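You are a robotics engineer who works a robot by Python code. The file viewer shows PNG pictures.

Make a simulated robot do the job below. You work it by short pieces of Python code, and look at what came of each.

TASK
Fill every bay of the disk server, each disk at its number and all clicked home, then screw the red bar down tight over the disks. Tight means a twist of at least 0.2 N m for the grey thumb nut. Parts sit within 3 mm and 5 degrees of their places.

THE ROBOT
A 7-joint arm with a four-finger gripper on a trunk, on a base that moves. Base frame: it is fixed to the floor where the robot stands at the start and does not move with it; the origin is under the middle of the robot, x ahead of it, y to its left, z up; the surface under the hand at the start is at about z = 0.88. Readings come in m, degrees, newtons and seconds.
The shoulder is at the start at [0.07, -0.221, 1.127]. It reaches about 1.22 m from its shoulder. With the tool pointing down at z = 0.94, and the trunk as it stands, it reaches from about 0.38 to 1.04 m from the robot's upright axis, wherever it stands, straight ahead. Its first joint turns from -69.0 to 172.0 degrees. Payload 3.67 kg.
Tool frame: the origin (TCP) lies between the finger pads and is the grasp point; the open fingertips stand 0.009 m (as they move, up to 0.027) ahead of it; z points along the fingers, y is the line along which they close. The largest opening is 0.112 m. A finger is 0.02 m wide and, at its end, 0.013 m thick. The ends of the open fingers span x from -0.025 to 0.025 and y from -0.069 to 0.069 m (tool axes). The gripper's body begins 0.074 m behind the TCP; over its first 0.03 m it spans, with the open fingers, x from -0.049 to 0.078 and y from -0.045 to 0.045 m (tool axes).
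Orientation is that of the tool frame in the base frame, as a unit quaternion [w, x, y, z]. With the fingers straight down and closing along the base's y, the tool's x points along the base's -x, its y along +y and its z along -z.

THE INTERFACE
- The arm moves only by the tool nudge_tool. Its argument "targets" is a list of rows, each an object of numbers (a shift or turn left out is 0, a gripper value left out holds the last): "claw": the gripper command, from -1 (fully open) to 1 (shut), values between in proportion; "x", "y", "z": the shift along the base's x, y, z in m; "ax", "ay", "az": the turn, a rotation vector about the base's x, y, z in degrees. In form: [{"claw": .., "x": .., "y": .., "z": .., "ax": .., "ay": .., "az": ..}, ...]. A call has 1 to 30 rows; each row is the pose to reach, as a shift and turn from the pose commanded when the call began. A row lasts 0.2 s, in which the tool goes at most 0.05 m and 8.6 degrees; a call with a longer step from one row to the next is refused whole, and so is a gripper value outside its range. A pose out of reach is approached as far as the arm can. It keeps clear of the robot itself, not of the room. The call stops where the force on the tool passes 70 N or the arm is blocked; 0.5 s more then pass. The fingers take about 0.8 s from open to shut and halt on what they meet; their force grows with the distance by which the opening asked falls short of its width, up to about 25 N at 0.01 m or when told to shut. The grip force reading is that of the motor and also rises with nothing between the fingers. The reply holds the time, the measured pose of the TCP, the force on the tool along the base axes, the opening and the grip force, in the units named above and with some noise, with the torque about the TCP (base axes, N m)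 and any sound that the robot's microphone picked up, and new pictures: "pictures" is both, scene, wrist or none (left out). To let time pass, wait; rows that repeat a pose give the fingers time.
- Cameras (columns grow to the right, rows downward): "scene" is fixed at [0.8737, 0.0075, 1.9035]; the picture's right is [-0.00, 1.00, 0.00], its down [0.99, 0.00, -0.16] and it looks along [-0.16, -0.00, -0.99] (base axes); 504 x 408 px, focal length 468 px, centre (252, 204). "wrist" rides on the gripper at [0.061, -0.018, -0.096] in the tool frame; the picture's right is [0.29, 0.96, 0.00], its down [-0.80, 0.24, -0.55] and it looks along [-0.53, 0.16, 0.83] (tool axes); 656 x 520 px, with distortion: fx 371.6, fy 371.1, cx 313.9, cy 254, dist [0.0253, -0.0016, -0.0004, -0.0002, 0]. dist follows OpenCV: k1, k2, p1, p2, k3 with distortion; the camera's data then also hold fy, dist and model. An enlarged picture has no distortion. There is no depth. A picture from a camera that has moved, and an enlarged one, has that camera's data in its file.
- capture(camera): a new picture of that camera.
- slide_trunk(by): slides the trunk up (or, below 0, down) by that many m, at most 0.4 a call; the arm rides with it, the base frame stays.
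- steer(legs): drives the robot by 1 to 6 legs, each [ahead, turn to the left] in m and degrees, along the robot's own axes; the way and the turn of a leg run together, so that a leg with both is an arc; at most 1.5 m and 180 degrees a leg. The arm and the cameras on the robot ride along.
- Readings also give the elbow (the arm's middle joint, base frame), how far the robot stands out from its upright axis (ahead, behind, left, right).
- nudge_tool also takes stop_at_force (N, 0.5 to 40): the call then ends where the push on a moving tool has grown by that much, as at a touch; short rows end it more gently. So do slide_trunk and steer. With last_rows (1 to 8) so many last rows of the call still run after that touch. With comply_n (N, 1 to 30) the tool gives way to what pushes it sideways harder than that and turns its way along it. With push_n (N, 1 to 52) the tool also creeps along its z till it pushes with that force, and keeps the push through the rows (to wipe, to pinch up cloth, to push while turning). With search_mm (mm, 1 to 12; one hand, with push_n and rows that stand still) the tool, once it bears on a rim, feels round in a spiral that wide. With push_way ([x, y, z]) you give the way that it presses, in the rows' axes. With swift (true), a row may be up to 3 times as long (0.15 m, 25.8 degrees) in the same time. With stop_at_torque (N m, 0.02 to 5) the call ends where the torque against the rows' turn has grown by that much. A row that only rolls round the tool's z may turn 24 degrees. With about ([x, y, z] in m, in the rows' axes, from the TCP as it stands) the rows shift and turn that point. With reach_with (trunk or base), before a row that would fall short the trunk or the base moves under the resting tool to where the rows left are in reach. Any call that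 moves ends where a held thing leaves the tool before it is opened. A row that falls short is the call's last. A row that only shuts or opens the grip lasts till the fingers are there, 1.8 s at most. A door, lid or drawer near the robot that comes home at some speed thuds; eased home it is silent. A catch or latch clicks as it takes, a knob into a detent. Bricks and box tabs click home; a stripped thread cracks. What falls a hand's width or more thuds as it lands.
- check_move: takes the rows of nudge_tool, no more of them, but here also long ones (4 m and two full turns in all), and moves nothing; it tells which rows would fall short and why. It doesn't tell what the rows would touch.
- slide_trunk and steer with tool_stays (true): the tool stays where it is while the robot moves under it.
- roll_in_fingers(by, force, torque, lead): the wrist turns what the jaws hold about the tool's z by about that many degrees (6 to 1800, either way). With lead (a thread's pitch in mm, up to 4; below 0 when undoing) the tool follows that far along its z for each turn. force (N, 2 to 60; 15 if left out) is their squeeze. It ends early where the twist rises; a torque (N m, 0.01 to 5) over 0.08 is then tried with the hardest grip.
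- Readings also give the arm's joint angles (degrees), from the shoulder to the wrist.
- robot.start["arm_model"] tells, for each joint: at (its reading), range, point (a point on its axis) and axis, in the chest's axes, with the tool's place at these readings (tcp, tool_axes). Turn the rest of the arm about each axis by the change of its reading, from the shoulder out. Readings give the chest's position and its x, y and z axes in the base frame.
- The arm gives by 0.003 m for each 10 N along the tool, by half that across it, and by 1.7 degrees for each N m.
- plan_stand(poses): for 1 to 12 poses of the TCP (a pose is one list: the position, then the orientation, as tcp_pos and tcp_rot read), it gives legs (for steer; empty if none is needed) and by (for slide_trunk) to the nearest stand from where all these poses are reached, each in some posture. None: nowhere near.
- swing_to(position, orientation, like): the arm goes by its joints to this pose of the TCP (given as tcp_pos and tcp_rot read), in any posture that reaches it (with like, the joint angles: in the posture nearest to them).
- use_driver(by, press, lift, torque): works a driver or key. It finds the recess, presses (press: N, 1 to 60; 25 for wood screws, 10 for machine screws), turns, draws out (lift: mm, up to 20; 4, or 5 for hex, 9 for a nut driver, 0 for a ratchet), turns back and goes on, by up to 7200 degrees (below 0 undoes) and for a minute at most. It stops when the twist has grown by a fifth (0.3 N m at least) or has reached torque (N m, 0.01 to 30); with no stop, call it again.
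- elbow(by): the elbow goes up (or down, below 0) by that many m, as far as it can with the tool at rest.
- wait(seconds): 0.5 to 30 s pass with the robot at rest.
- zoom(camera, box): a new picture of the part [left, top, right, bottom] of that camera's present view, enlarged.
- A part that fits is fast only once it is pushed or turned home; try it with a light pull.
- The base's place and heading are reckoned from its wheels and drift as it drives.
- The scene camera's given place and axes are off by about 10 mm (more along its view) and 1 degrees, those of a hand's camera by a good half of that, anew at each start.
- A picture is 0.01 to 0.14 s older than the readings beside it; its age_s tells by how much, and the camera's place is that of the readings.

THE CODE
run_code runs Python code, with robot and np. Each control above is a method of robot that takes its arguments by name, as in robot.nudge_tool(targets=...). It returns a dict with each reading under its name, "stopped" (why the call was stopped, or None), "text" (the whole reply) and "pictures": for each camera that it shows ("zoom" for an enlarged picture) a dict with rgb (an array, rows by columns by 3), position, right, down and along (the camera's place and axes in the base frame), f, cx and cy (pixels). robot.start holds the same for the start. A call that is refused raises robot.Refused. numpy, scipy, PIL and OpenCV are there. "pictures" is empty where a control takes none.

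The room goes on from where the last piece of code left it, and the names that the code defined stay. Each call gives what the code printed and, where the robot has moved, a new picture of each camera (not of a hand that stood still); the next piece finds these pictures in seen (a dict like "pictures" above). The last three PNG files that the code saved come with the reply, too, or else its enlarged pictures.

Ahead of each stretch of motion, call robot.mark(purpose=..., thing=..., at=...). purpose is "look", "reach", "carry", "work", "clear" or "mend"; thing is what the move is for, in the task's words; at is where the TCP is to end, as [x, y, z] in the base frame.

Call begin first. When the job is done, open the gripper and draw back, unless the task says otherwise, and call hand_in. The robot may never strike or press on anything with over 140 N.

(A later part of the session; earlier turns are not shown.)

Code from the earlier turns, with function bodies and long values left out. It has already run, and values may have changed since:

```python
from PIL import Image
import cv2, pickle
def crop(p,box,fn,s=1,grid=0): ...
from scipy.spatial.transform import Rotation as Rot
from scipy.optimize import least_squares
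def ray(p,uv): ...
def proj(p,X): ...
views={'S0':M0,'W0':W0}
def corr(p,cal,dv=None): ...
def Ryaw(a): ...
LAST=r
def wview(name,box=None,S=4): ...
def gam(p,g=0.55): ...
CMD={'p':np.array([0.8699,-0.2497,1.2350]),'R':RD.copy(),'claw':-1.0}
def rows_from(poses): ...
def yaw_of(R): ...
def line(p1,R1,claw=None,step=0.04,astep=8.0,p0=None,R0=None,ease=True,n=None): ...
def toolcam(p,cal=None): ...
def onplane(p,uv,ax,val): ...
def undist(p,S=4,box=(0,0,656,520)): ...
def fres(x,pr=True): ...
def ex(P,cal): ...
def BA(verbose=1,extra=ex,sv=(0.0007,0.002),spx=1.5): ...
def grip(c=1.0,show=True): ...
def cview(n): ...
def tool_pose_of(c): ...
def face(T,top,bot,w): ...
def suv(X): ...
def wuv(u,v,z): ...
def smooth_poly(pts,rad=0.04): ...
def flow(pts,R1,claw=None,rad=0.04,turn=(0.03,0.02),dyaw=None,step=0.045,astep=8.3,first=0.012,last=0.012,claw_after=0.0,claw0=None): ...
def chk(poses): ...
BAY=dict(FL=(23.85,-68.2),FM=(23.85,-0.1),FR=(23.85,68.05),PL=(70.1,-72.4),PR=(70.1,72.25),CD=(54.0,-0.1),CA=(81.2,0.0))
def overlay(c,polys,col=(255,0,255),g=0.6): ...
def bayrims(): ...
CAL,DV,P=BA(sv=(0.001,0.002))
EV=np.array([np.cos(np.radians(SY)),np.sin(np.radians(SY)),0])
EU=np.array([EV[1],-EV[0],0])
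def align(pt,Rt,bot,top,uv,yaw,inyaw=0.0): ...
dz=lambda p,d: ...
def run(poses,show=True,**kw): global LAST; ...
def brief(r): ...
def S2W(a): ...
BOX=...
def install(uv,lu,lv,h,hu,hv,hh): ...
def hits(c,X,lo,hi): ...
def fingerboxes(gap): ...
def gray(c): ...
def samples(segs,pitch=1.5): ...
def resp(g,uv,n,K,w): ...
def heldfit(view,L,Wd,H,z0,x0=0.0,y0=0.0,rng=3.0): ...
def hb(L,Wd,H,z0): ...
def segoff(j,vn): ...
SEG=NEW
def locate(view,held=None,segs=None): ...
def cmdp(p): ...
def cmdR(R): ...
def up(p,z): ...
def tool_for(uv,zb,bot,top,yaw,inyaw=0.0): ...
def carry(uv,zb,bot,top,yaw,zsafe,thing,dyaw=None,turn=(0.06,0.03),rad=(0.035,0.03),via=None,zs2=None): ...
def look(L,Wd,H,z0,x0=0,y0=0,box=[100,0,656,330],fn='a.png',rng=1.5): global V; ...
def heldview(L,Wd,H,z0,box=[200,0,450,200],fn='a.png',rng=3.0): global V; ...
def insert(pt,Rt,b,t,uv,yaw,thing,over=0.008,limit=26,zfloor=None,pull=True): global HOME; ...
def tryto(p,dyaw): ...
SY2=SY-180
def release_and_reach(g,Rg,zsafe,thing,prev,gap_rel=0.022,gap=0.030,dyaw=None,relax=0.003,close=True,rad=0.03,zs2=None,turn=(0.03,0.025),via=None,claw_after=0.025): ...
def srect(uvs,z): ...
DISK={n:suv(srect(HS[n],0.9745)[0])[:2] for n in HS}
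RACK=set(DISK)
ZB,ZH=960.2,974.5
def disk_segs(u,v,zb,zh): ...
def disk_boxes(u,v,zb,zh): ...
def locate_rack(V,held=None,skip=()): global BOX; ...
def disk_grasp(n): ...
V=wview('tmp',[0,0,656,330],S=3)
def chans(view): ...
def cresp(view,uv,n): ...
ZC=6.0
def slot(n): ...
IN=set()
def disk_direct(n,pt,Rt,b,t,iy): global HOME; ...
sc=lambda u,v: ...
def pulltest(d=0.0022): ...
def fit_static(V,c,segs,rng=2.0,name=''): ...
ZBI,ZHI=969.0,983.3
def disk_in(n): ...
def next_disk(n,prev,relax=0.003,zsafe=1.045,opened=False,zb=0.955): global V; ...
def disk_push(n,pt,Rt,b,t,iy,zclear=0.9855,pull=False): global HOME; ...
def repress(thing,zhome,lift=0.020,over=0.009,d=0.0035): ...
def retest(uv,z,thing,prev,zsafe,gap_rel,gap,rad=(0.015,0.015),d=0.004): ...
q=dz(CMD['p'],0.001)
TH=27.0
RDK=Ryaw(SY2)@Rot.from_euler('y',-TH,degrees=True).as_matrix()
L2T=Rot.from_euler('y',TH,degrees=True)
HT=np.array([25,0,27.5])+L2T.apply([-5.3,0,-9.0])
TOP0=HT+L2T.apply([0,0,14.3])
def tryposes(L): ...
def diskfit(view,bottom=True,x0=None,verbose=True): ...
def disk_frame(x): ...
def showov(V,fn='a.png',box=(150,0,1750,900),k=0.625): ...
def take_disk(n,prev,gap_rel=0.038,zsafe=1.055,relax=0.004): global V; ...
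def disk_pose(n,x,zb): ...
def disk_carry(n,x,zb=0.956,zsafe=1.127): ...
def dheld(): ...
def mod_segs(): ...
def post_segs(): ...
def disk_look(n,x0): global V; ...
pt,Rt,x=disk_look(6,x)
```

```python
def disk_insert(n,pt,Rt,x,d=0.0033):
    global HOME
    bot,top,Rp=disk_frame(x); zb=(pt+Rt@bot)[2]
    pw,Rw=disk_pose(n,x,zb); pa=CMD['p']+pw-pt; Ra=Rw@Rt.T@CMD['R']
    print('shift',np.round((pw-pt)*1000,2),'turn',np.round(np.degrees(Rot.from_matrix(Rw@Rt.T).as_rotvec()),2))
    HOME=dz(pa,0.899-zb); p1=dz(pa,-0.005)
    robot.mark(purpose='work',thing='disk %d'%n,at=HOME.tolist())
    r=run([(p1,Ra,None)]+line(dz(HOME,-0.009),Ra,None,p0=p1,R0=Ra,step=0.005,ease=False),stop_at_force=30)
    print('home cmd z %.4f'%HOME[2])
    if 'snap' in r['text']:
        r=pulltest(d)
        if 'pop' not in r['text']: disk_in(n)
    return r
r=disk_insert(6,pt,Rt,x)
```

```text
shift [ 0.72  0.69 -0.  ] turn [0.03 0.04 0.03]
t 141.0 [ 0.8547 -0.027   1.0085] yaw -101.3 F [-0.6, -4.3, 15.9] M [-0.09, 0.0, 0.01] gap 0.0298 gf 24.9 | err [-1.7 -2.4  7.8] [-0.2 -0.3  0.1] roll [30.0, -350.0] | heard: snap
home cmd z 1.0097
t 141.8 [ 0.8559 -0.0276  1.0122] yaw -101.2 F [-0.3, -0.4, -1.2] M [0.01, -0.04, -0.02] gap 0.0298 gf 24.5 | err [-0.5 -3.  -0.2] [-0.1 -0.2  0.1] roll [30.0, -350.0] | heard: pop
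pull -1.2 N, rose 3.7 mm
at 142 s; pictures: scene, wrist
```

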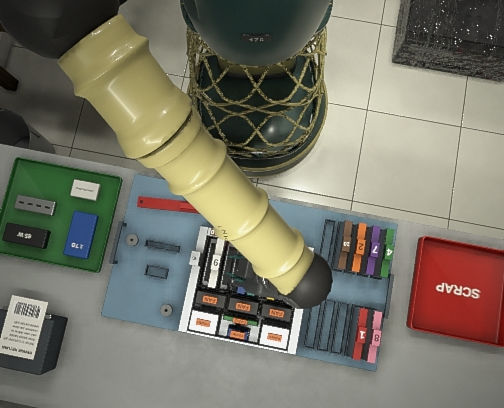

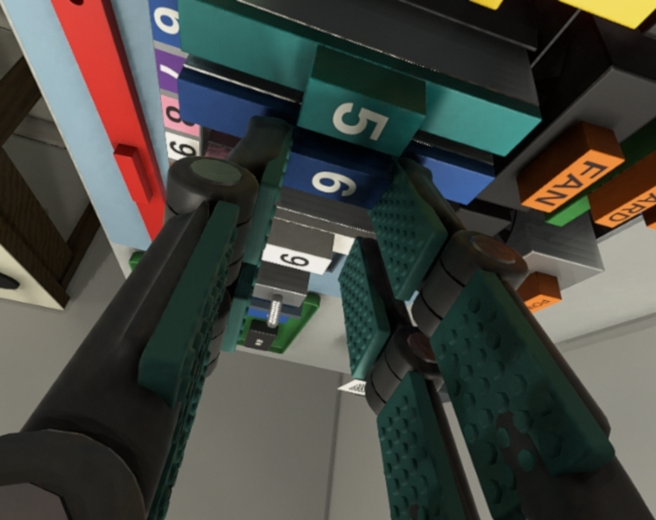

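```python
r=repress('disk 6',1.0087,over=0.010,d=0.0035)
V=wview('tmp',[0,0,656,330],S=3); del views['tmp']; x2=diskfit(V,False,x+[0,0,-1,0,0,0]); showov(V)
```

```text
t 144.3 [ 0.856  -0.0259  1.0059] yaw -101.2 F [-3.4, -2.5, 21.5] M [0.0, 0.09, 0.03] gap 0.0298 gf 25.3 | err [-0.4 -1.3  7.2] [-0.1 -0.2  0.1] roll [30.0, -350.0] | heard: snap
t 145.0 [ 0.8559 -0.0259  1.0057] yaw -101.4 F [-0.1, 1.5, -8.3] M [0.05, -0.1, -0.08] gap 0.0298 gf 25.0 | err [-0.5 -1.3 -4.3] [-0.1 -0.2 -0. ] roll [30.0, -350.0]
pull -8.3 N, rose -0.2 mm
tmp (990, 1968, 3) mount [ 0.0598 -0.0185 -0.097 ]
disk: shift [-0.41 -0.24 -3.31] turn [-1.51 -0.31 -1.28] score 2.38 [0.3  0.3  0.07 0.3  0.3  0.3  0.07 0.3  0.28 0.27 0.12]
at 145 s; pictures: scene, wrist, a.png
```

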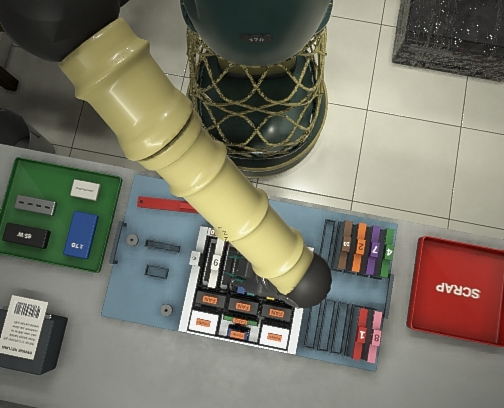

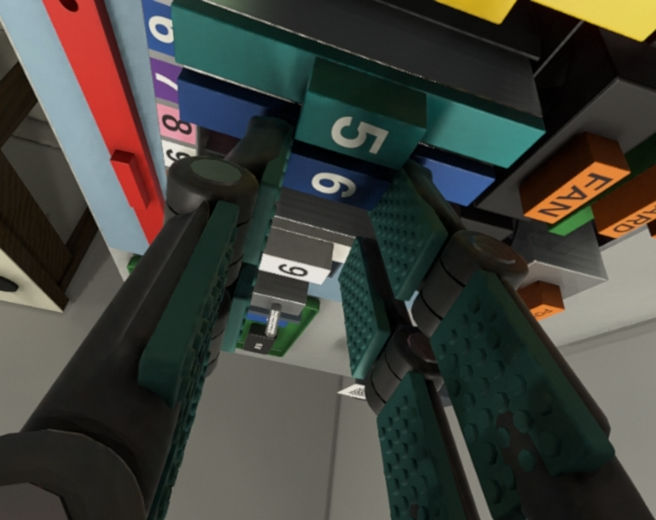

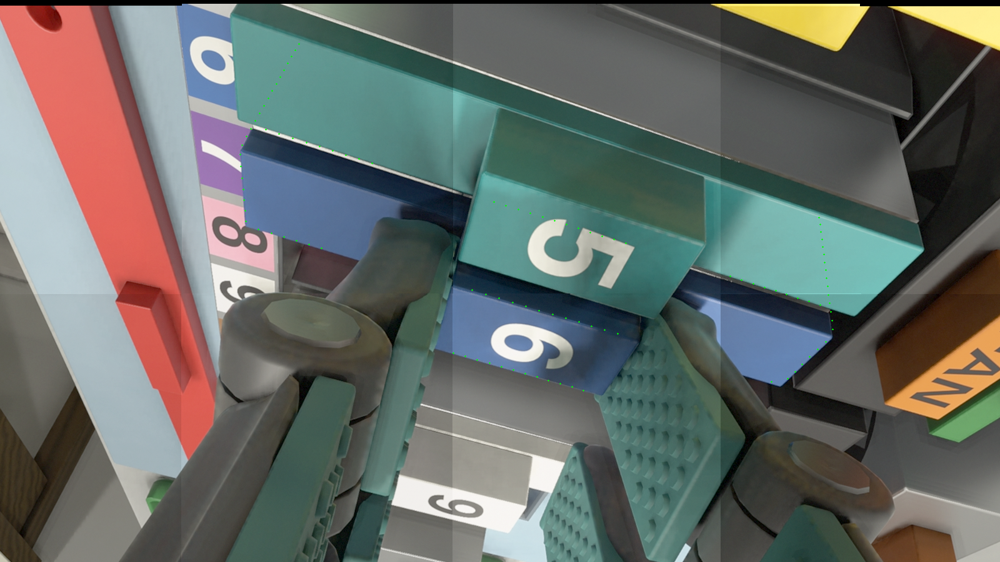

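```python
disk_in(6)
TH=30.0
RDK=Ryaw(SY2)@Rot.from_euler('y',-TH,degrees=True).as_matrix(); L2T=Rot.from_euler('y',TH,degrees=True)
HT=np.array([25,0,27.5])+L2T.apply([-4.7,0,-8.2]); TOP0=HT+L2T.apply([0,0,14.3])
BP=np.array([0.001,-0.0002,-0.0012]); BR=np.radians([-0.15,-0.05,-0.15])
def fetch(n,prev,**kw):
    x=take_disk(n,prev,**kw)
    assert abs(x[0])<3 and -3<x[2]<2.5 and abs(np.degrees(x[3]))<2.5 and abs(np.degrees(x[5]))<2.5,'seat'
    disk_carry(n,x); return disk_look(n,x)
pt,Rt,x=fetch(1,'disk 6',zsafe=1.06)
```

```text
11 rows: every row is in reach
t 148.8 [0.9839 0.2056 1.0047] yaw -101.1 F [-0.6, -0.7, 0.2] M [0.0, 0.06, 0.02] gap 0.0298 gf 25.1 | err [-1.7 -0.5  0.9] [-0.1  0.2 -0.2] mean force: [0.25, 0.0, 0.14] | roll [20.0, -330.0]
tmp (990, 1968, 3) mount [ 0.0609 -0.0173 -0.0959]
disk: shift [-1.87 -0.03  0.96] turn [-0.54  0.13 -0.41] score 2.79 [0.3  0.3  0.22 0.3  0.3  0.3  0.18 0.3  0.3  0.27 0.1 ]
10 rows: every row is in reach
t 151.3 [0.8752 0.0745 1.07  ] yaw -101.4 F [1.1, -0.2, -1.7] M [0.0, -0.02, -0.05] gap 0.0298 gf 24.8 | err [-0.7 -2.7 -0.6] [-0.2 -0.3 -0.1] roll [20.0, -340.0]
tmp (1200, 1968, 3) mount [ 0.0617 -0.0194 -0.0959]
locate: 146/171 pts rms 1.21 px dv [ 1.11 -0.73 -1.22] [ 0.01 -0.02 -0.03]
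disk: shift [-1.83 -0.01  0.88] turn [-0.62  0.06 -0.34] score 3.08 [0.3  0.3  0.27 0.3  0.3  0.3  0.29 0.28 0.3  0.22 0.3  0.   0.04]
true-cmd [-0.88 -2.66 -1.99] [-0.32 -0.4  -0.14] bottom uv [-51.22  87.51 955.29] top uv [ -51.77   87.55 1025.28] slot [-50.7   90.36] yaw err -0.06
at 151 s; pictures: scene, wrist, a.png
```

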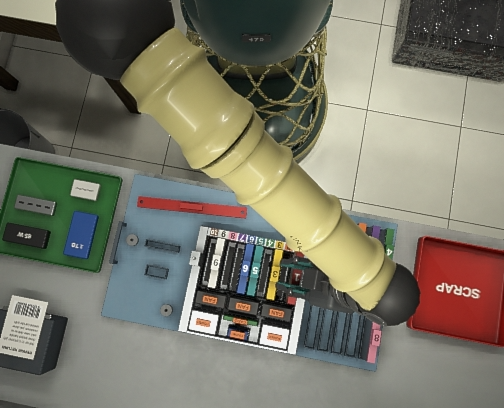

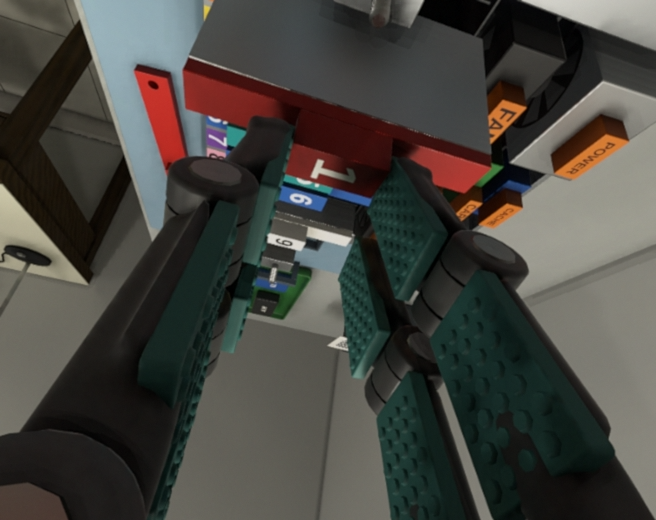

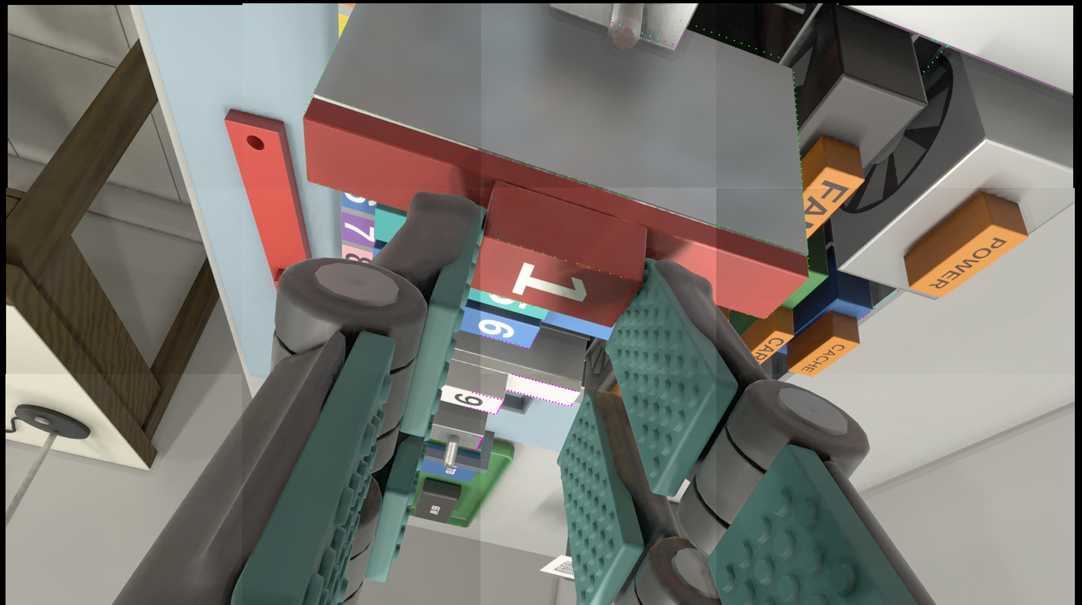

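```python
crop(gam(V,0.7),[950,0,1968,560],'a.png',grid=100)
def pnp(V,pts,sr=0.0015):
    X=np.array([p for p,_ in pts]); U=np.array([u for _,u in pts],float)
    f=lambda y: np.r_[((proj(corr(V,CAL,y),X)-U)/2.0).ravel(),y[:3]/0.003,y[3:]/sr]
    y=least_squares(f,np.zeros(6),x_scale=0.001,loss='soft_l1').x; print('pnp dv',np.round(y[:3]*1000,2),np.round(np.degrees(y[3:]),2),'res',np.round(proj(corr(V,CAL,y),X)-U,1).tolist())
    V['dv']=y; return tool_pose_of(corr(V,CAL,y))
k=1/0.55
p2,R2=pnp(V,[(S2W([-36.8,104.9,984.2]),(676*k,49*k)),(S2W([-50.5,113.2,1001.6]),(624*k,35*k)),(S2W([51,99.2,964]),(986*k,140*k)),(S2W([51,45.2,964]),(839*k,270*k)),(S2W([11.3,97.9,957]),(843*k,75*k)),(S2W([36.3,97.9,957]),(925*k,103*k)),(P['barhR'],(255*k,143*k))])
bot,top,Rp=disk_frame(x); print(suv(p2+R2@bot),(p2-CMD['p'])*1000)
```

```text
pnp dv [ 1.35  0.36 -0.22] [ 0.03  0.04 -0.03] res [[-0.1, -0.9], [1.3, 5.2], [-0.4, -5.2], [-3.6, 0.6], [-1.1, -2.8], [4.9, 4.1], [-0.8, -0.5]]
[-51.314   88.6469 956.2912] [-0.6433 -1.561  -0.9865]
at 151 s; pictures: a.png
```

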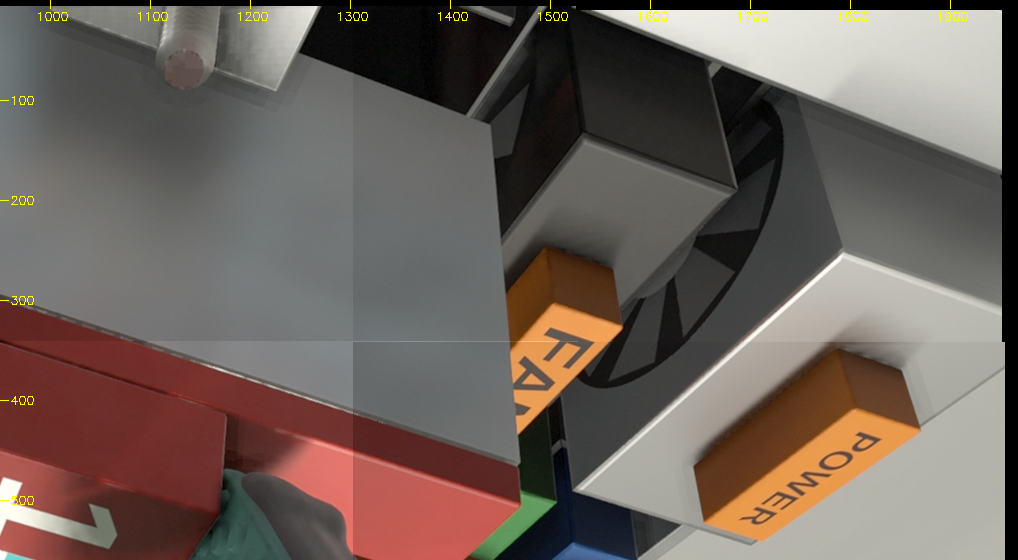

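```python
T=toolcam(V)
def in_disk(uv,yv):
    o,d=ray(T,uv); o=Rp.T@(o-top); d=Rp.T@d; return (o+d*(yv/1000-o[1])/d[1])*1000
print('bottom corner',in_disk((1440,123),50),'cap corner',in_disk((1469,464),50),'top corner',in_disk((1470,504),50))
print('left',in_disk((356/0.55,5/0.55),-50),in_disk((315/0.55,95/0.55),-50),in_disk((304/0.55,119/0.55),-50))
print(proj(T,top+Rp@np.array([[7.5,50,70],[7.5,50,67],[7.5,50,64],[7.5,50,6],[7.5,50,0]]).T.T.reshape(-1,3).__truediv__(1000).T.T@np.eye(3) if False else top+(Rp@np.array([[7.5,50,70],[7.5,50,67],[7.5,50,64],[7.5,50,6],[7.5,50,0]]).T).T/1000))
```

```text
bottom corner [ 6.9839 50.     68.7105] cap corner [ 7.3882 50.      5.9507] top corner [ 7.0542 50.      0.4047]
left [  7.6545 -50.      33.6273] [  6.5351 -50.       6.8845] [  6.2956 -50.       0.5306]
[[1441.9333  113.8398]
 [1442.9947  127.2187]
 [1444.0752  140.8401]
 [1469.6327  463.0196]
 [1472.9102  504.3361]]
at 151 s; pictures: none, as the robot has not moved
```

```python
r=disk_insert(1,p2-EV*0.0002,R2,x,d=0.0035)
if 'pop' in r['text']: print('popped')
```

```text
shift [ 1.72  1.56 -0.  ] turn [0.1  0.38 0.06]
t 154.5 [0.875  0.076  1.0113] yaw -101.4 F [-4.2, -5.6, 18.0] M [-0.08, 0.12, 0.08] gap 0.0298 gf 24.8 | err [-2.6 -2.7  7. ] [ 0.   0.1 -0.1] roll [20.0, -350.0] | heard: snap
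home cmd z 1.0133
t 155.2 [0.875  0.0759 1.0113] yaw -101.4 F [-4.2, -2.0, -7.0] M [-0.03, -0.02, 0.04] gap 0.0298 gf 25.0 | err [-2.6 -2.8 -4.1] [ 0.   0.1 -0.1] roll [20.0, -350.0]
pull -7.0 N, rose 0.0 mm
at 155 s; pictures: scene, wrist
```

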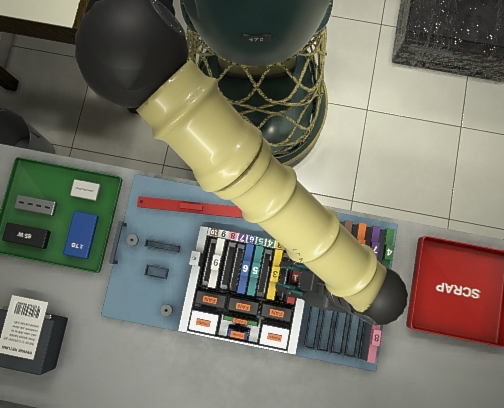

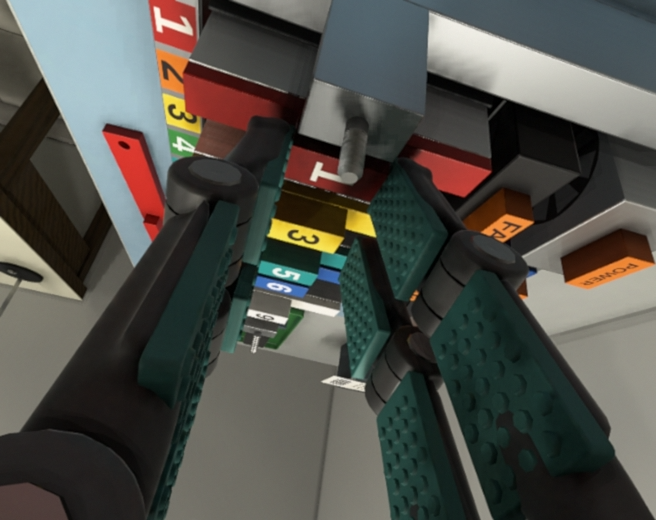

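```python
q=CMD['p']+[-0.0009,-0.0004,0.0009]; r=run([(q,CMD['R'],None),(q,CMD['R'],None)])
_diskfit=diskfit
import inspect
HB_=68.2
def disk_look(n,x0):
    global V
    V=wview('tmp',[0,0,656,400],S=3); del views['tmp']
    S=list(SEG)+post_segs()+mod_segs()
    for m in IN:
        if m!=n: S+=disk_segs(*slot(m),ZBI,ZHI)
    pt,Rt=locate(V,dheld(),segs=S); x=diskfit(V,False,x0); showov(V,box=(0,0,1968,1100),k=0.55)
    bot,top,Rp=disk_frame(x)
    print('true-cmd',np.round((pt-CMD['p'])*1000,2),'true-read',np.round((pt-np.array(LAST['tcp_pos']))*1000,2),np.round(np.degrees(Rot.from_matrix(Rt@CMD['R'].T).as_rotvec()),2),'bottom uv',np.round(suv(pt+Rt@bot),2),'top uv',np.round(suv(pt+Rt@top),2),'slot',np.round(slot(n),2),'yaw err %.2f'%(yaw_of(Rt@Rp)-SY2))
    return pt,Rt,x
UD=-51.1
if 'pop' not in r['text']:
    BP=np.array([0.0005,-0.0003,-0.0008])
    pt,Rt,x=fetch(8,'disk 1',zsafe=1.062)
```

```text
t 155.9 [0.875  0.0766 1.0147] yaw -101.4 F [-0.5, -1.9, -2.8] M [-0.19, 0.04, 0.04] gap 0.0298 gf 25.3 | err [-1.7 -1.7 -1.6] [-0.1  0.  -0.1] roll [20.0, -350.0] | heard: pop
at 156 s; pictures: scene, wrist
```

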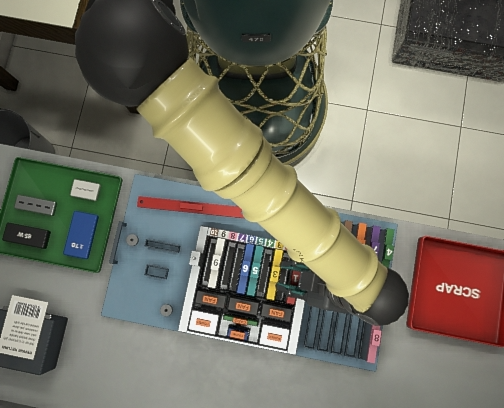

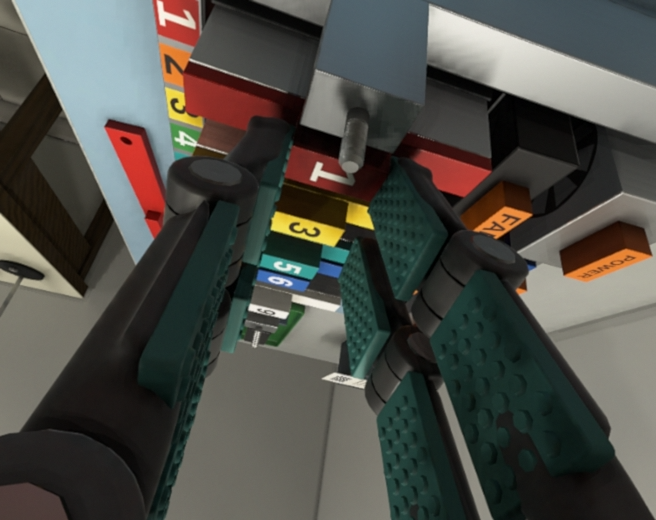

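```python
r=repress('disk 1',1.0125,over=0.010,d=0.0028)
if 'pop' not in r['text']:
    for k in range(3):
        q=dz(CMD['p'],0.0009); r=run([(q,CMD['R'],None),(q,CMD['R'],None),(q,CMD['R'],None)])
        if 'pop' in r['text'] or r['force'][2]<-12: break
```

```text
t 158.6 [0.8749 0.0767 1.0105] yaw -101.4 F [-3.4, -4.8, 19.9] M [-0.13, 0.15, 0.1] gap 0.0298 gf 24.3 | err [-1.8 -1.6  8. ] [ 0.   0.1 -0.1] roll [20.0, -350.0] | heard: snap
t 159.3 [0.8753 0.0777 1.0141] yaw -101.4 F [-0.8, -1.7, -2.5] M [-0.11, 0.09, 0.07] gap 0.0298 gf 25.1 | err [-1.4 -0.6  0.2] [-0.1  0.  -0.1] roll [20.0, -350.0] | heard: pop
pull -2.5 N, rose 3.6 mm
at 159 s; pictures: scene, wrist
```

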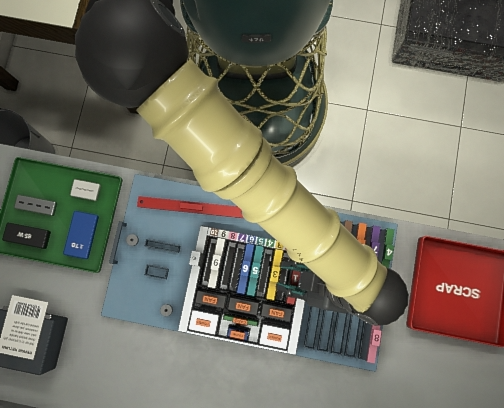

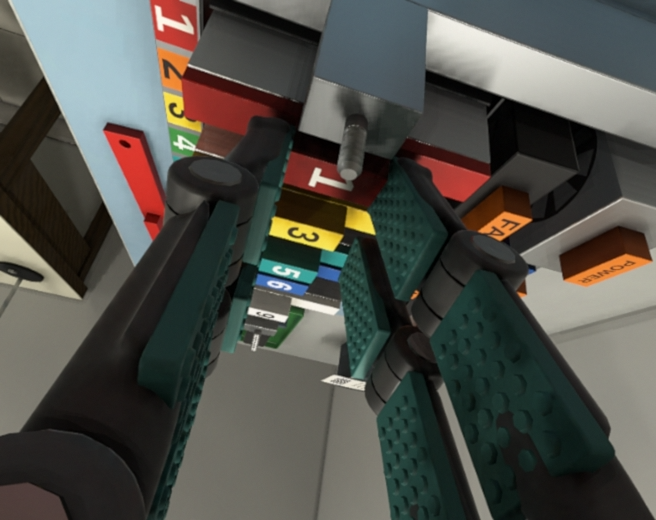

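```python
r=repress('disk 1',1.0115,lift=0.018,over=0.009,d=0.0013)
```

```text
t 162.0 [0.8763 0.0756 1.01  ] yaw -101.3 F [-2.4, -4.0, 18.2] M [-0.02, 0.15, 0.05] gap 0.0298 gf 24.7 | err [-0.4 -2.7  7.5] [-0.  -0.1 -0. ] roll [20.0, -350.0] | heard: snap
t 162.7 [0.8764 0.0756 1.01  ] yaw -101.3 F [-4.9, -3.2, -5.2] M [-0.05, -0.06, 0.06] gap 0.0298 gf 24.4 | err [-0.3 -2.7 -1.9] [-0.  -0.1 -0. ] roll [20.0, -350.0]
pull -5.2 N, rose 0.0 mm
at 163 s; pictures: scene, wrist
```

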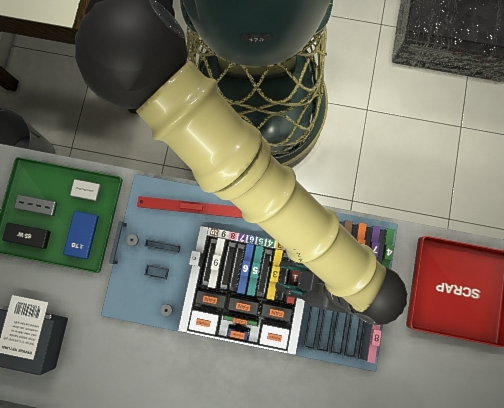

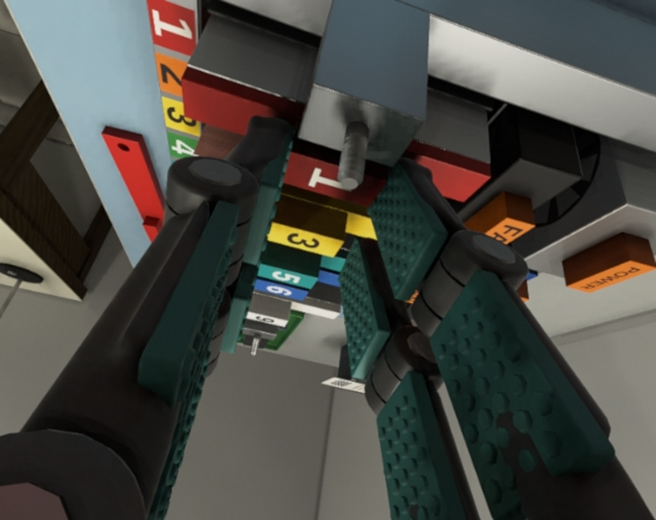

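```python
disk_in(1)
BP=np.array([0.0007,-0.0002,-0.0005])
pt,Rt,x=fetch(8,'disk 1',zsafe=1.065,relax=0.002)
```

```text
9 rows: every row is in reach
t 166.3 [0.9899 0.2339 1.0025] yaw -101.1 F [-1.0, -0.7, -1.2] M [-0.06, -0.01, -0.01] gap 0.03 gf 25.2 | err [-1.6 -0.8 -0.6] [-0.   0.1 -0.2] mean force: [-0.63, -0.14, -0.19] | roll [20.0, -330.0]
tmp (990, 1968, 3) mount [ 0.0609 -0.0165 -0.0967]
disk: shift [-1.58 -0.   -0.4 ] turn [-0.19 -0.07 -0.28] score 2.70 [0.21 0.24 0.29 0.25 0.16 0.16 0.25 0.3  0.3  0.29 0.3 ]
14 rows: every row is in reach
t 169.7 [ 0.8488 -0.0621  1.0676] yaw -101.1 F [-0.1, -0.4, -2.0] M [0.03, 0.01, 0.0] gap 0.03 gf 25.1 | err [ 0.4 -1.3 -0.9] [ 0.  -0.2  0.1] roll [30.0, -340.0]
tmp (1200, 1968, 3) mount [ 0.0606 -0.018  -0.0979]
locate: 117/161 pts rms 1.38 px dv [-0.26  1.81  0.41] [ 0.   -0.    0.01]
disk: shift [-1.37  0.22 -0.5 ] turn [ 0.21 -0.46  0.21] score 2.46 [0.3  0.29 0.21 0.29 0.24 0.23 0.24 0.08 0.28 0.16 0.25]
true-cmd [0.11 1.05 1.46] true-read [-0.3   2.31  2.38] [-0.08 -0.17  0.08] bottom uv [-52.   -49.18 958.06] top uv [ -51.63  -48.73 1028.06] slot [-51.1  -50.12] yaw err -0.26
at 170 s; pictures: scene, wrist, a.png
```

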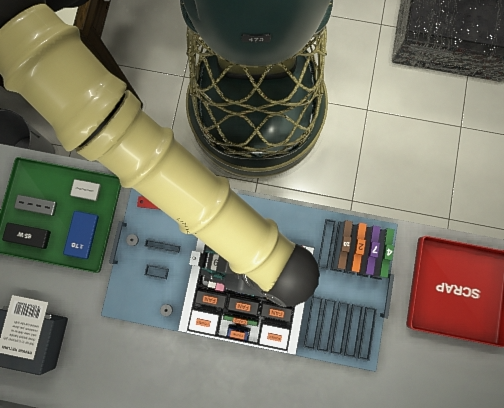

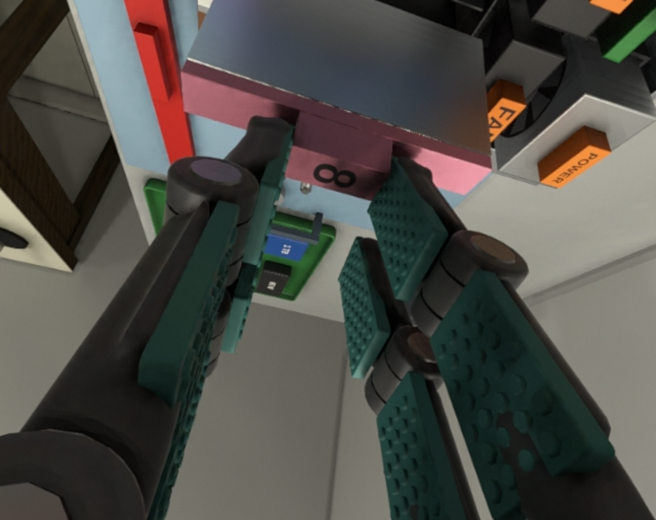

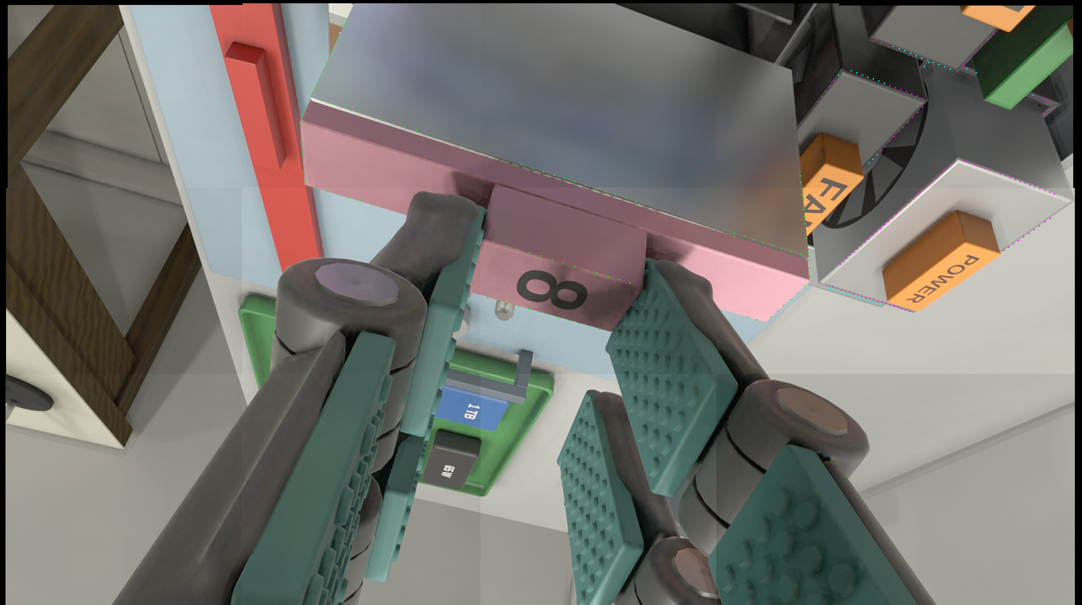

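```python
def refine(V,segs,held,zs=0.0004):
    """edge fit with the tool's height held to the readings"""
    c0=corr(V,CAL); pt0,Rt0=tool_pose_of(c0); g=gray(V)
    prior=(pt0+[0.0012,0.0008,0.0001]+np.array(LAST['tcp_pos'])+[0.0014,0.0014,0.0004]+CMD['p']+BP)/3-pt0
    Xs,N,K,I,Tn=samples(segs); Xw=S2W(Xs); vis=np.ones(len(Xs),bool); cs=suv(c0['position'])
    for lo,hi in BOX: vis&=~hits(cs,Xs,lo,hi)
    Xt=(Xw-pt0)@Rt0*1000; ct=toolcam(V)['position']*1000
    for lo,hi in fingerboxes(V['gap'])+held: vis&=~hits(ct,Xt,lo,hi)
    uv=proj(c0,Xw); H,W=g.shape; vis&=((Xw-c0['position'])@c0['along']>0.02)&(uv[:,0]>40)&(uv[:,0]<W-40)&(uv[:,1]>40)&(uv[:,1]<H-40)
    Xs,N,K,I,Tn,Xw,uv=[a[vis] for a in(Xs,N,K,I,Tn,Xw,uv)]
    t2=proj(c0,S2W(Xs+Tn))-uv; n2=np.stack([-t2[:,1],t2[:,0]],1); n2/=np.linalg.norm(n2,axis=1)[:,None]
    i2=proj(c0,S2W(Xs+N))-uv; n2*=np.sign((i2*n2).sum(1))[:,None]; w=np.maximum(np.abs((i2*n2).sum(1))*1.1,3.0)
    best=max((np.clip(resp(g,proj(c0,Xw-(prior+np.array([a,b,0])/1000)),n2,K,w),0,0.35).mean()-0.002*(a*a+b*b),(a,b)) for a in np.arange(-3,3.1,0.2) for b in np.arange(-3,3.1,0.2))
    print('refine: vision minus readings',np.round(best[1],1),'score %.2f'%best[0])
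    return pt0+prior+0.7*np.array([*best[1],0])/1000,Rt0
def allsegs(n):
    S=list(SEG)+post_segs()+mod_segs()
    for m in IN:
        if m!=n: S+=disk_segs(*slot(m),ZBI,ZHI)
    return S
pt,Rt=refine(V,allsegs(8),dheld()); bot,top,Rp=disk_frame(x); print(suv(pt+Rt@bot),slot(8))
x[4]*=0.5
r=disk_insert(8,pt,Rt,x,d=0.0013)
```

```text
refine: vision minus readings [0.  0.2] score 0.25
[-50.5974 -49.8399 956.6477] (-51.1, -50.125)
shift [-1.23 -0.61 -0.  ] turn [ 0.08 -0.32  0.27]
t 173.0 [ 0.848  -0.0626  1.0099] yaw -101.3 F [1.9, -2.7, 16.4] M [0.03, -0.05, 0.01] gap 0.03 gf 24.9 | err [ 0.8 -1.1  8. ] [-0.1  0.1 -0.3] roll [30.0, -350.0] | heard: snap
home cmd z 1.0109
t 173.7 [ 0.8471 -0.0619  1.012 ] yaw -101.2 F [1.7, 0.8, -2.1] M [0.07, -0.12, 0.05] gap 0.03 gf 24.8 | err [-0.1 -0.4  0.2] [-0.1 -0.1 -0.3] roll [30.0, -350.0] | heard: pop
pull -2.1 N, rose 2.1 mm
at 174 s; pictures: scene, wrist
```

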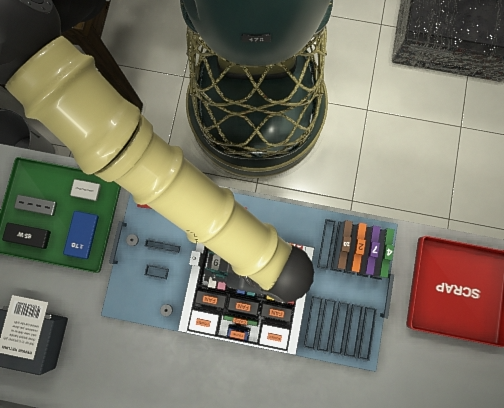

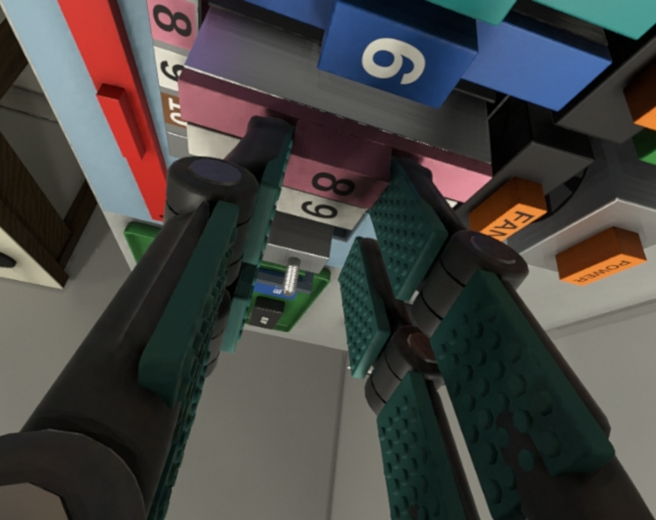

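```python
def pulltest(d=None,F=4.6):
    z0=LAST['tcp_pos'][2]; f0=LAST['force'][2]; R=CMD['R']; p0=CMD['p'].copy()
    q=dz(p0,(f0+0.5)/2500); r=run([(p0+(q-p0)*0.7,R,None),(q,R,None),(q,R,None)],show=False)
    f=0.5*(r['force'][2]+r['mean force'][2]) if 'mean force' in r else r['force'][2]
    print('unloaded',r['force'][2],end='; ')
    if f>-3.5 and 'pop' not in r['text']:
        q=dz(q,(F+f)/3100); r=run([(q,R,None),(q,R,None)],show=False)
    brief(r); print('pull %.1f N, rose %.1f mm'%(r['force'][2],(r['tcp_pos'][2]-z0)*1000)); return r
r=repress('disk 8',1.0095,lift=0.018,over=0.009)
```

```text
t 176.3 [ 0.8482 -0.0624  1.0061] yaw -101.1 F [2.7, -2.1, 18.8] M [-0.01, 0.02, 0.09] gap 0.03 gf 24.9 | err [ 1.  -0.9  5.6] [-0.   0.  -0.1] roll [30.0, -350.0] | heard: snap
unloaded -2.3; t 177.4 [ 0.8482 -0.0625  1.0061] yaw -101.1 F [2.6, 1.2, -5.4] M [-0.01, -0.1, 0.0] gap 0.03 gf 25.1 | err [ 1.  -1.  -2.9] [-0.   0.  -0.1] roll [30.0, -350.0]
pull -5.4 N, rose 0.0 mm
at 177 s; pictures: scene, wrist
```

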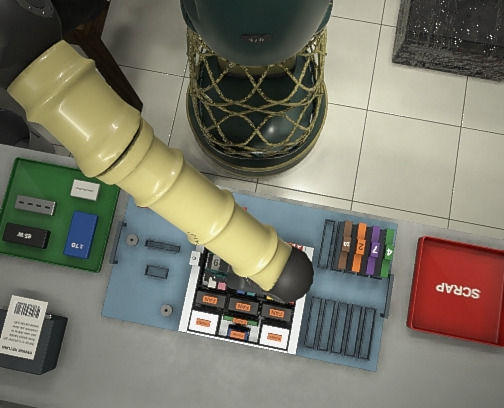

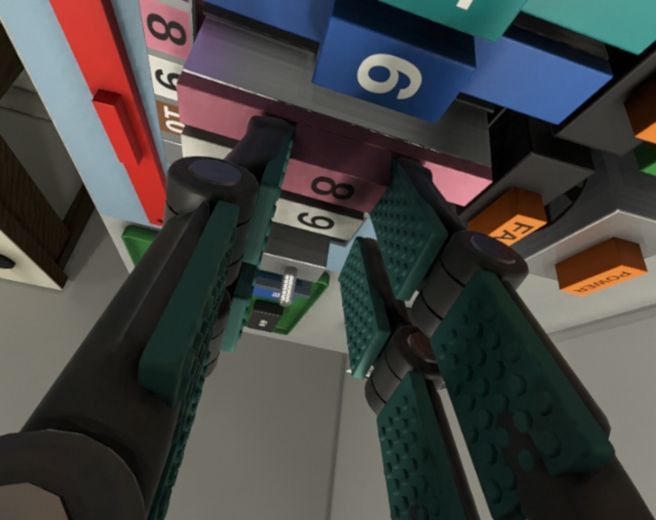

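```python
disk_in(8)
V=wview('tmp',[0,0,656,330],S=4); del views['tmp']
S=list(SEG)+post_segs()
pt,Rt=locate(V,dheld(),segs=S); print('true-read',(pt-np.array(LAST['tcp_pos']))*1000)
c=corr(V,CAL,V['dv'])
x2=diskfit(V,False,x+[0,0,-3,0,0,0]); bot,top,Rp=disk_frame(x2); print('disk 8 top',suv(pt+Rt@top))
for n in (6,8): fit_static(V,c,disk_segs(*slot(n),ZBI,ZHI),name='disk%d'%n)
a=gam(V,0.7)['rgb'].copy()
for n in (5,6,8,9):
    u,v=slot(n)
    for hu,z in((50.1,ZBI),(15.05,ZHI)):
        cv2.polylines(a,[np.round((proj(c,S2W([[u-hu,v-7.5,z],[u+hu,v-7.5,z],[u+hu,v+7.5,z],[u-hu,v+7.5,z]]))-0.5)*8).astype(np.int32)],True,(255,255,0),1,cv2.LINE_AA,3)
Image.fromarray(a[:1200,550:2550]).resize((1333,800)).save('a.png')
```

```text
tmp (1320, 2624, 3) mount [ 0.0597 -0.0176 -0.0971]
locate: 75/102 pts rms 0.73 px dv [ 0.69  2.16 -0.78] [ 0. -0. -0.]
true-read [0.9042 1.3874 1.0138]
disk: shift [-1.87  0.22 -5.07] turn [ 0.23 -0.3   0.13] score 2.67 [0.28 0.3  0.24 0.3  0.3  0.3  0.29 0.1  0.3  0.19 0.3 ]
disk 8 top [-50.6903 -50.3763 969.7683]
disk6 offset (np.float64(0.25), np.float64(-0.5), np.float64(0.5)) score 2.38 177
disk8 offset (np.float64(0.5), np.float64(-0.25), np.float64(0.5)) score 2.34 141
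at 177 s; pictures: a.png
```

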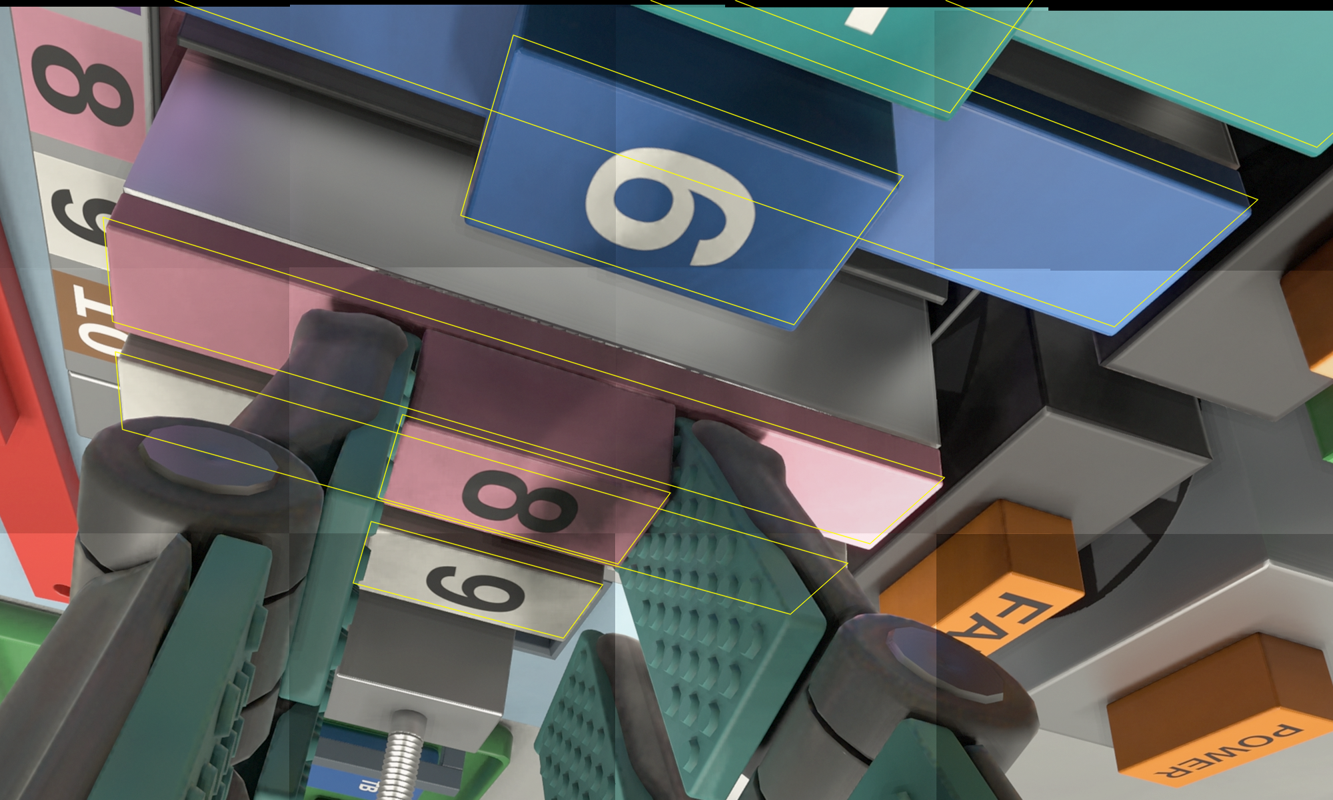

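```python
UD=-50.8
HT=np.array([25,0,27.5])+L2T.apply([-4.3,0,-7.6]); TOP0=HT+L2T.apply([0,0,14.3])
def disk_grasp(n): return cmdp(wuv(*DISK[n],ZH/1000)-RDK@HT/1000-EV*0.0013),cmdR(RDK)
def disk_look(n,x0):
    global V
    V=wview('tmp',[0,0,656,400],S=3); del views['tmp']
    S=allsegs(n); p1,R1=locate(V,dheld(),segs=S); x=diskfit(V,False,x0); x[4]*=0.5; showov(V,box=(0,0,1968,1100),k=0.55)
    pt,Rt=refine(V,S,dheld()); bot,top,Rp=disk_frame(x)
    print('free fit: bottom',np.round(suv(p1+R1@bot),2),'| held height: bottom',np.round(suv(pt+Rt@bot),2),'top',np.round(suv(pt+Rt@top),2),'slot',np.round(slot(n),2),'yaw err %.2f'%(yaw_of(Rt@Rp)-SY2))
    return pt,Rt,x
def disk_insert(n,pt,Rt,x):
    global HOME
    bot,top,Rp=disk_frame(x); zb=(pt+Rt@bot)[2]
    pw,Rw=disk_pose(n,x,zb); pa=CMD['p']+pw-pt; Ra=Rw@Rt.T@CMD['R']
    print('shift',np.round((pw-pt)*1000,2),'turn',np.round(np.degrees(Rot.from_matrix(Rw@Rt.T).as_rotvec()),2))
    HOME=dz(pa,0.899-zb); p1=dz(pa,-0.005)
    robot.mark(purpose='work',thing='disk %d'%n,at=HOME.tolist())
    r=run([(p1,Ra,None)]+line(dz(HOME,-0.012),Ra,None,p0=p1,R0=Ra,step=0.005,ease=False),stop_at_force=32)
    print('home cmd z %.4f'%HOME[2])
    if 'snap' in r['text']:
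        r=pulltest()
        if 'pop' not in r['text']: disk_in(n)
    return r
def levels_(ns,box=(550,0,2550,1200)):
    global V
    V=wview('tmp',[0,0,656,330],S=4); del views['tmp']
    locate(V,dheld(),segs=list(SEG)+post_segs()); c=corr(V,CAL,V['dv'])
    a=gam(V,0.7)['rgb'].copy()
    for n in ns:
        u,v=slot(n)
        for hu,z in((50.1,ZBI+.3),(15.05,ZHI+.3)):
            cv2.polylines(a,[np.round((proj(c,S2W([[u-hu,v-7.8,z],[u+hu,v-7.8,z],[u+hu,v+7.2,z],[u-hu,v+7.2,z]]))-0.5)*8).astype(np.int32)],True,(255,255,0),1,cv2.LINE_AA,3)
    Image.fromarray(a[box[1]:box[3],box[0]:box[2]]).resize((1100,660)).save('a.png')
pt,Rt,x=fetch(10,'disk 8',zsafe=1.062,relax=0.002)
```

```text
10 rows: every row is in reach
t 181.2 [0.806  0.1793 1.0041] yaw -101.1 F [0.0, 1.0, 1.3] M [-0.03, 0.05, 0.02] gap 0.03 gf 24.1 | err [-1.2 -0.6  0.4] [-0.1 -0.  -0.1] mean force: [-0.13, -0.18, -0.01] | roll [0.0, -360.0]
tmp (990, 1968, 3) mount [ 0.0603 -0.0179 -0.0963]
disk: shift [-0.17  0.21  0.11] turn [-0.13  0.33  0.04] score 2.58 [0.3  0.3  0.21 0.3  0.27 0.24 0.19 0.29 0.29 0.18 0.04]
13 rows: every row is in reach
t 184.3 [ 0.8419 -0.1034  1.0684] yaw -101.1 F [1.0, 1.1, -1.6] M [0.01, 0.0, 0.02] gap 0.03 gf 24.8 | err [ 1.5 -1.4 -1.2] [-0.2 -0.3 -0.1] roll [40.0, -340.0]
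tmp (1200, 1968, 3) mount [ 0.0625 -0.0177 -0.0969]
locate: 150/166 pts rms 1.56 px dv [-1.03  2.07  1.42] [-0.05 -0.05 -0.09]
disk: shift [-0.24  0.13  0.12] turn [ 0.01  0.12 -0.19] score 2.79 [0.27 0.29 0.16 0.3  0.3  0.3  0.3  0.15 0.3  0.19 0.28]
refine: vision minus readings [-0.8  0.6] score 0.22
free fit: bottom [-51.32 -87.62 956.56] | held height: bottom [-50.18 -88.99 955.63] top [ -50.1   -89.18 1025.63] slot [-50.8  -90.26] yaw err 0.04
at 184 s; pictures: scene, wrist, a.png
```

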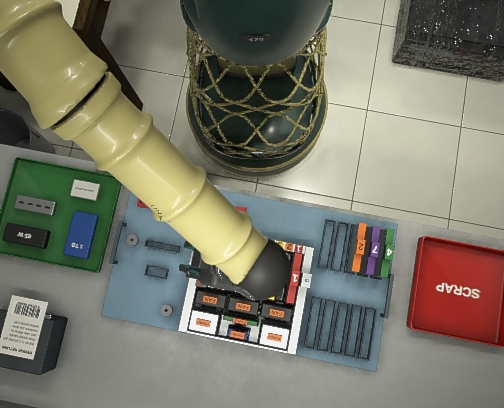

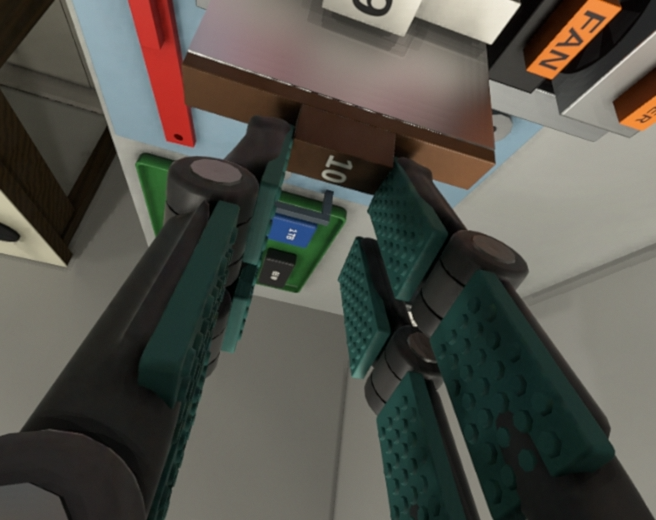

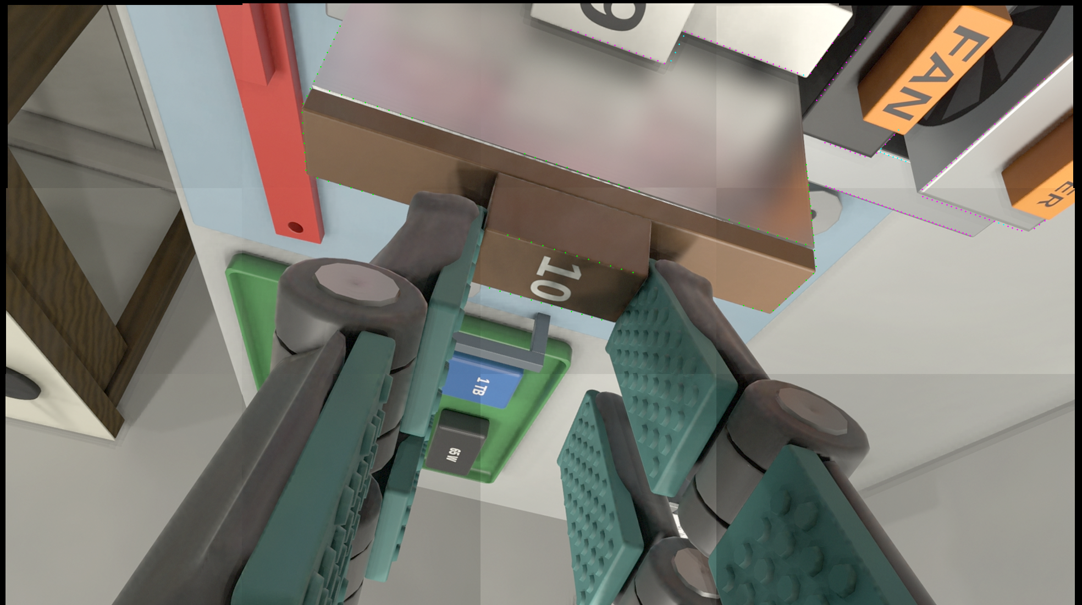

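```python
r=disk_insert(10,pt+EV*0.0003-EU*0.0003,Rt,x); levels_([8,9,10])
```

```text
shift [-0.69 -1.16  0.01] turn [-0.17 -0.04 -0.04]
t 187.5 [ 0.8387 -0.1038  1.0067] yaw -101.1 F [-1.6, 0.7, 18.2] M [0.02, 0.0, 0.14] gap 0.03 gf 24.2 | err [-1.  -0.6  5.7] [ 0.1 -0.2 -0.1] roll [30.0, -340.0] | heard: snap
home cmd z 1.0130
unloaded -5.9; t 188.2 [ 0.8387 -0.1039  1.0067] yaw -101.0 F [-0.1, 4.5, -5.9] M [0.08, -0.12, 0.08] gap 0.03 gf 25.0 | err [-1.  -0.7 -1.8] [ 0.3 -0.2 -0.1] roll [30.0, -340.0]
pull -5.9 N, rose 0.0 mm
tmp (1320, 2624, 3) mount [ 0.0615 -0.0162 -0.0972]
locate: 51/84 pts rms 1.45 px dv [ 0.57 -0.25 -1.06] [0.01 0.   0.01]
at 188 s; pictures: scene, wrist, a.png
```

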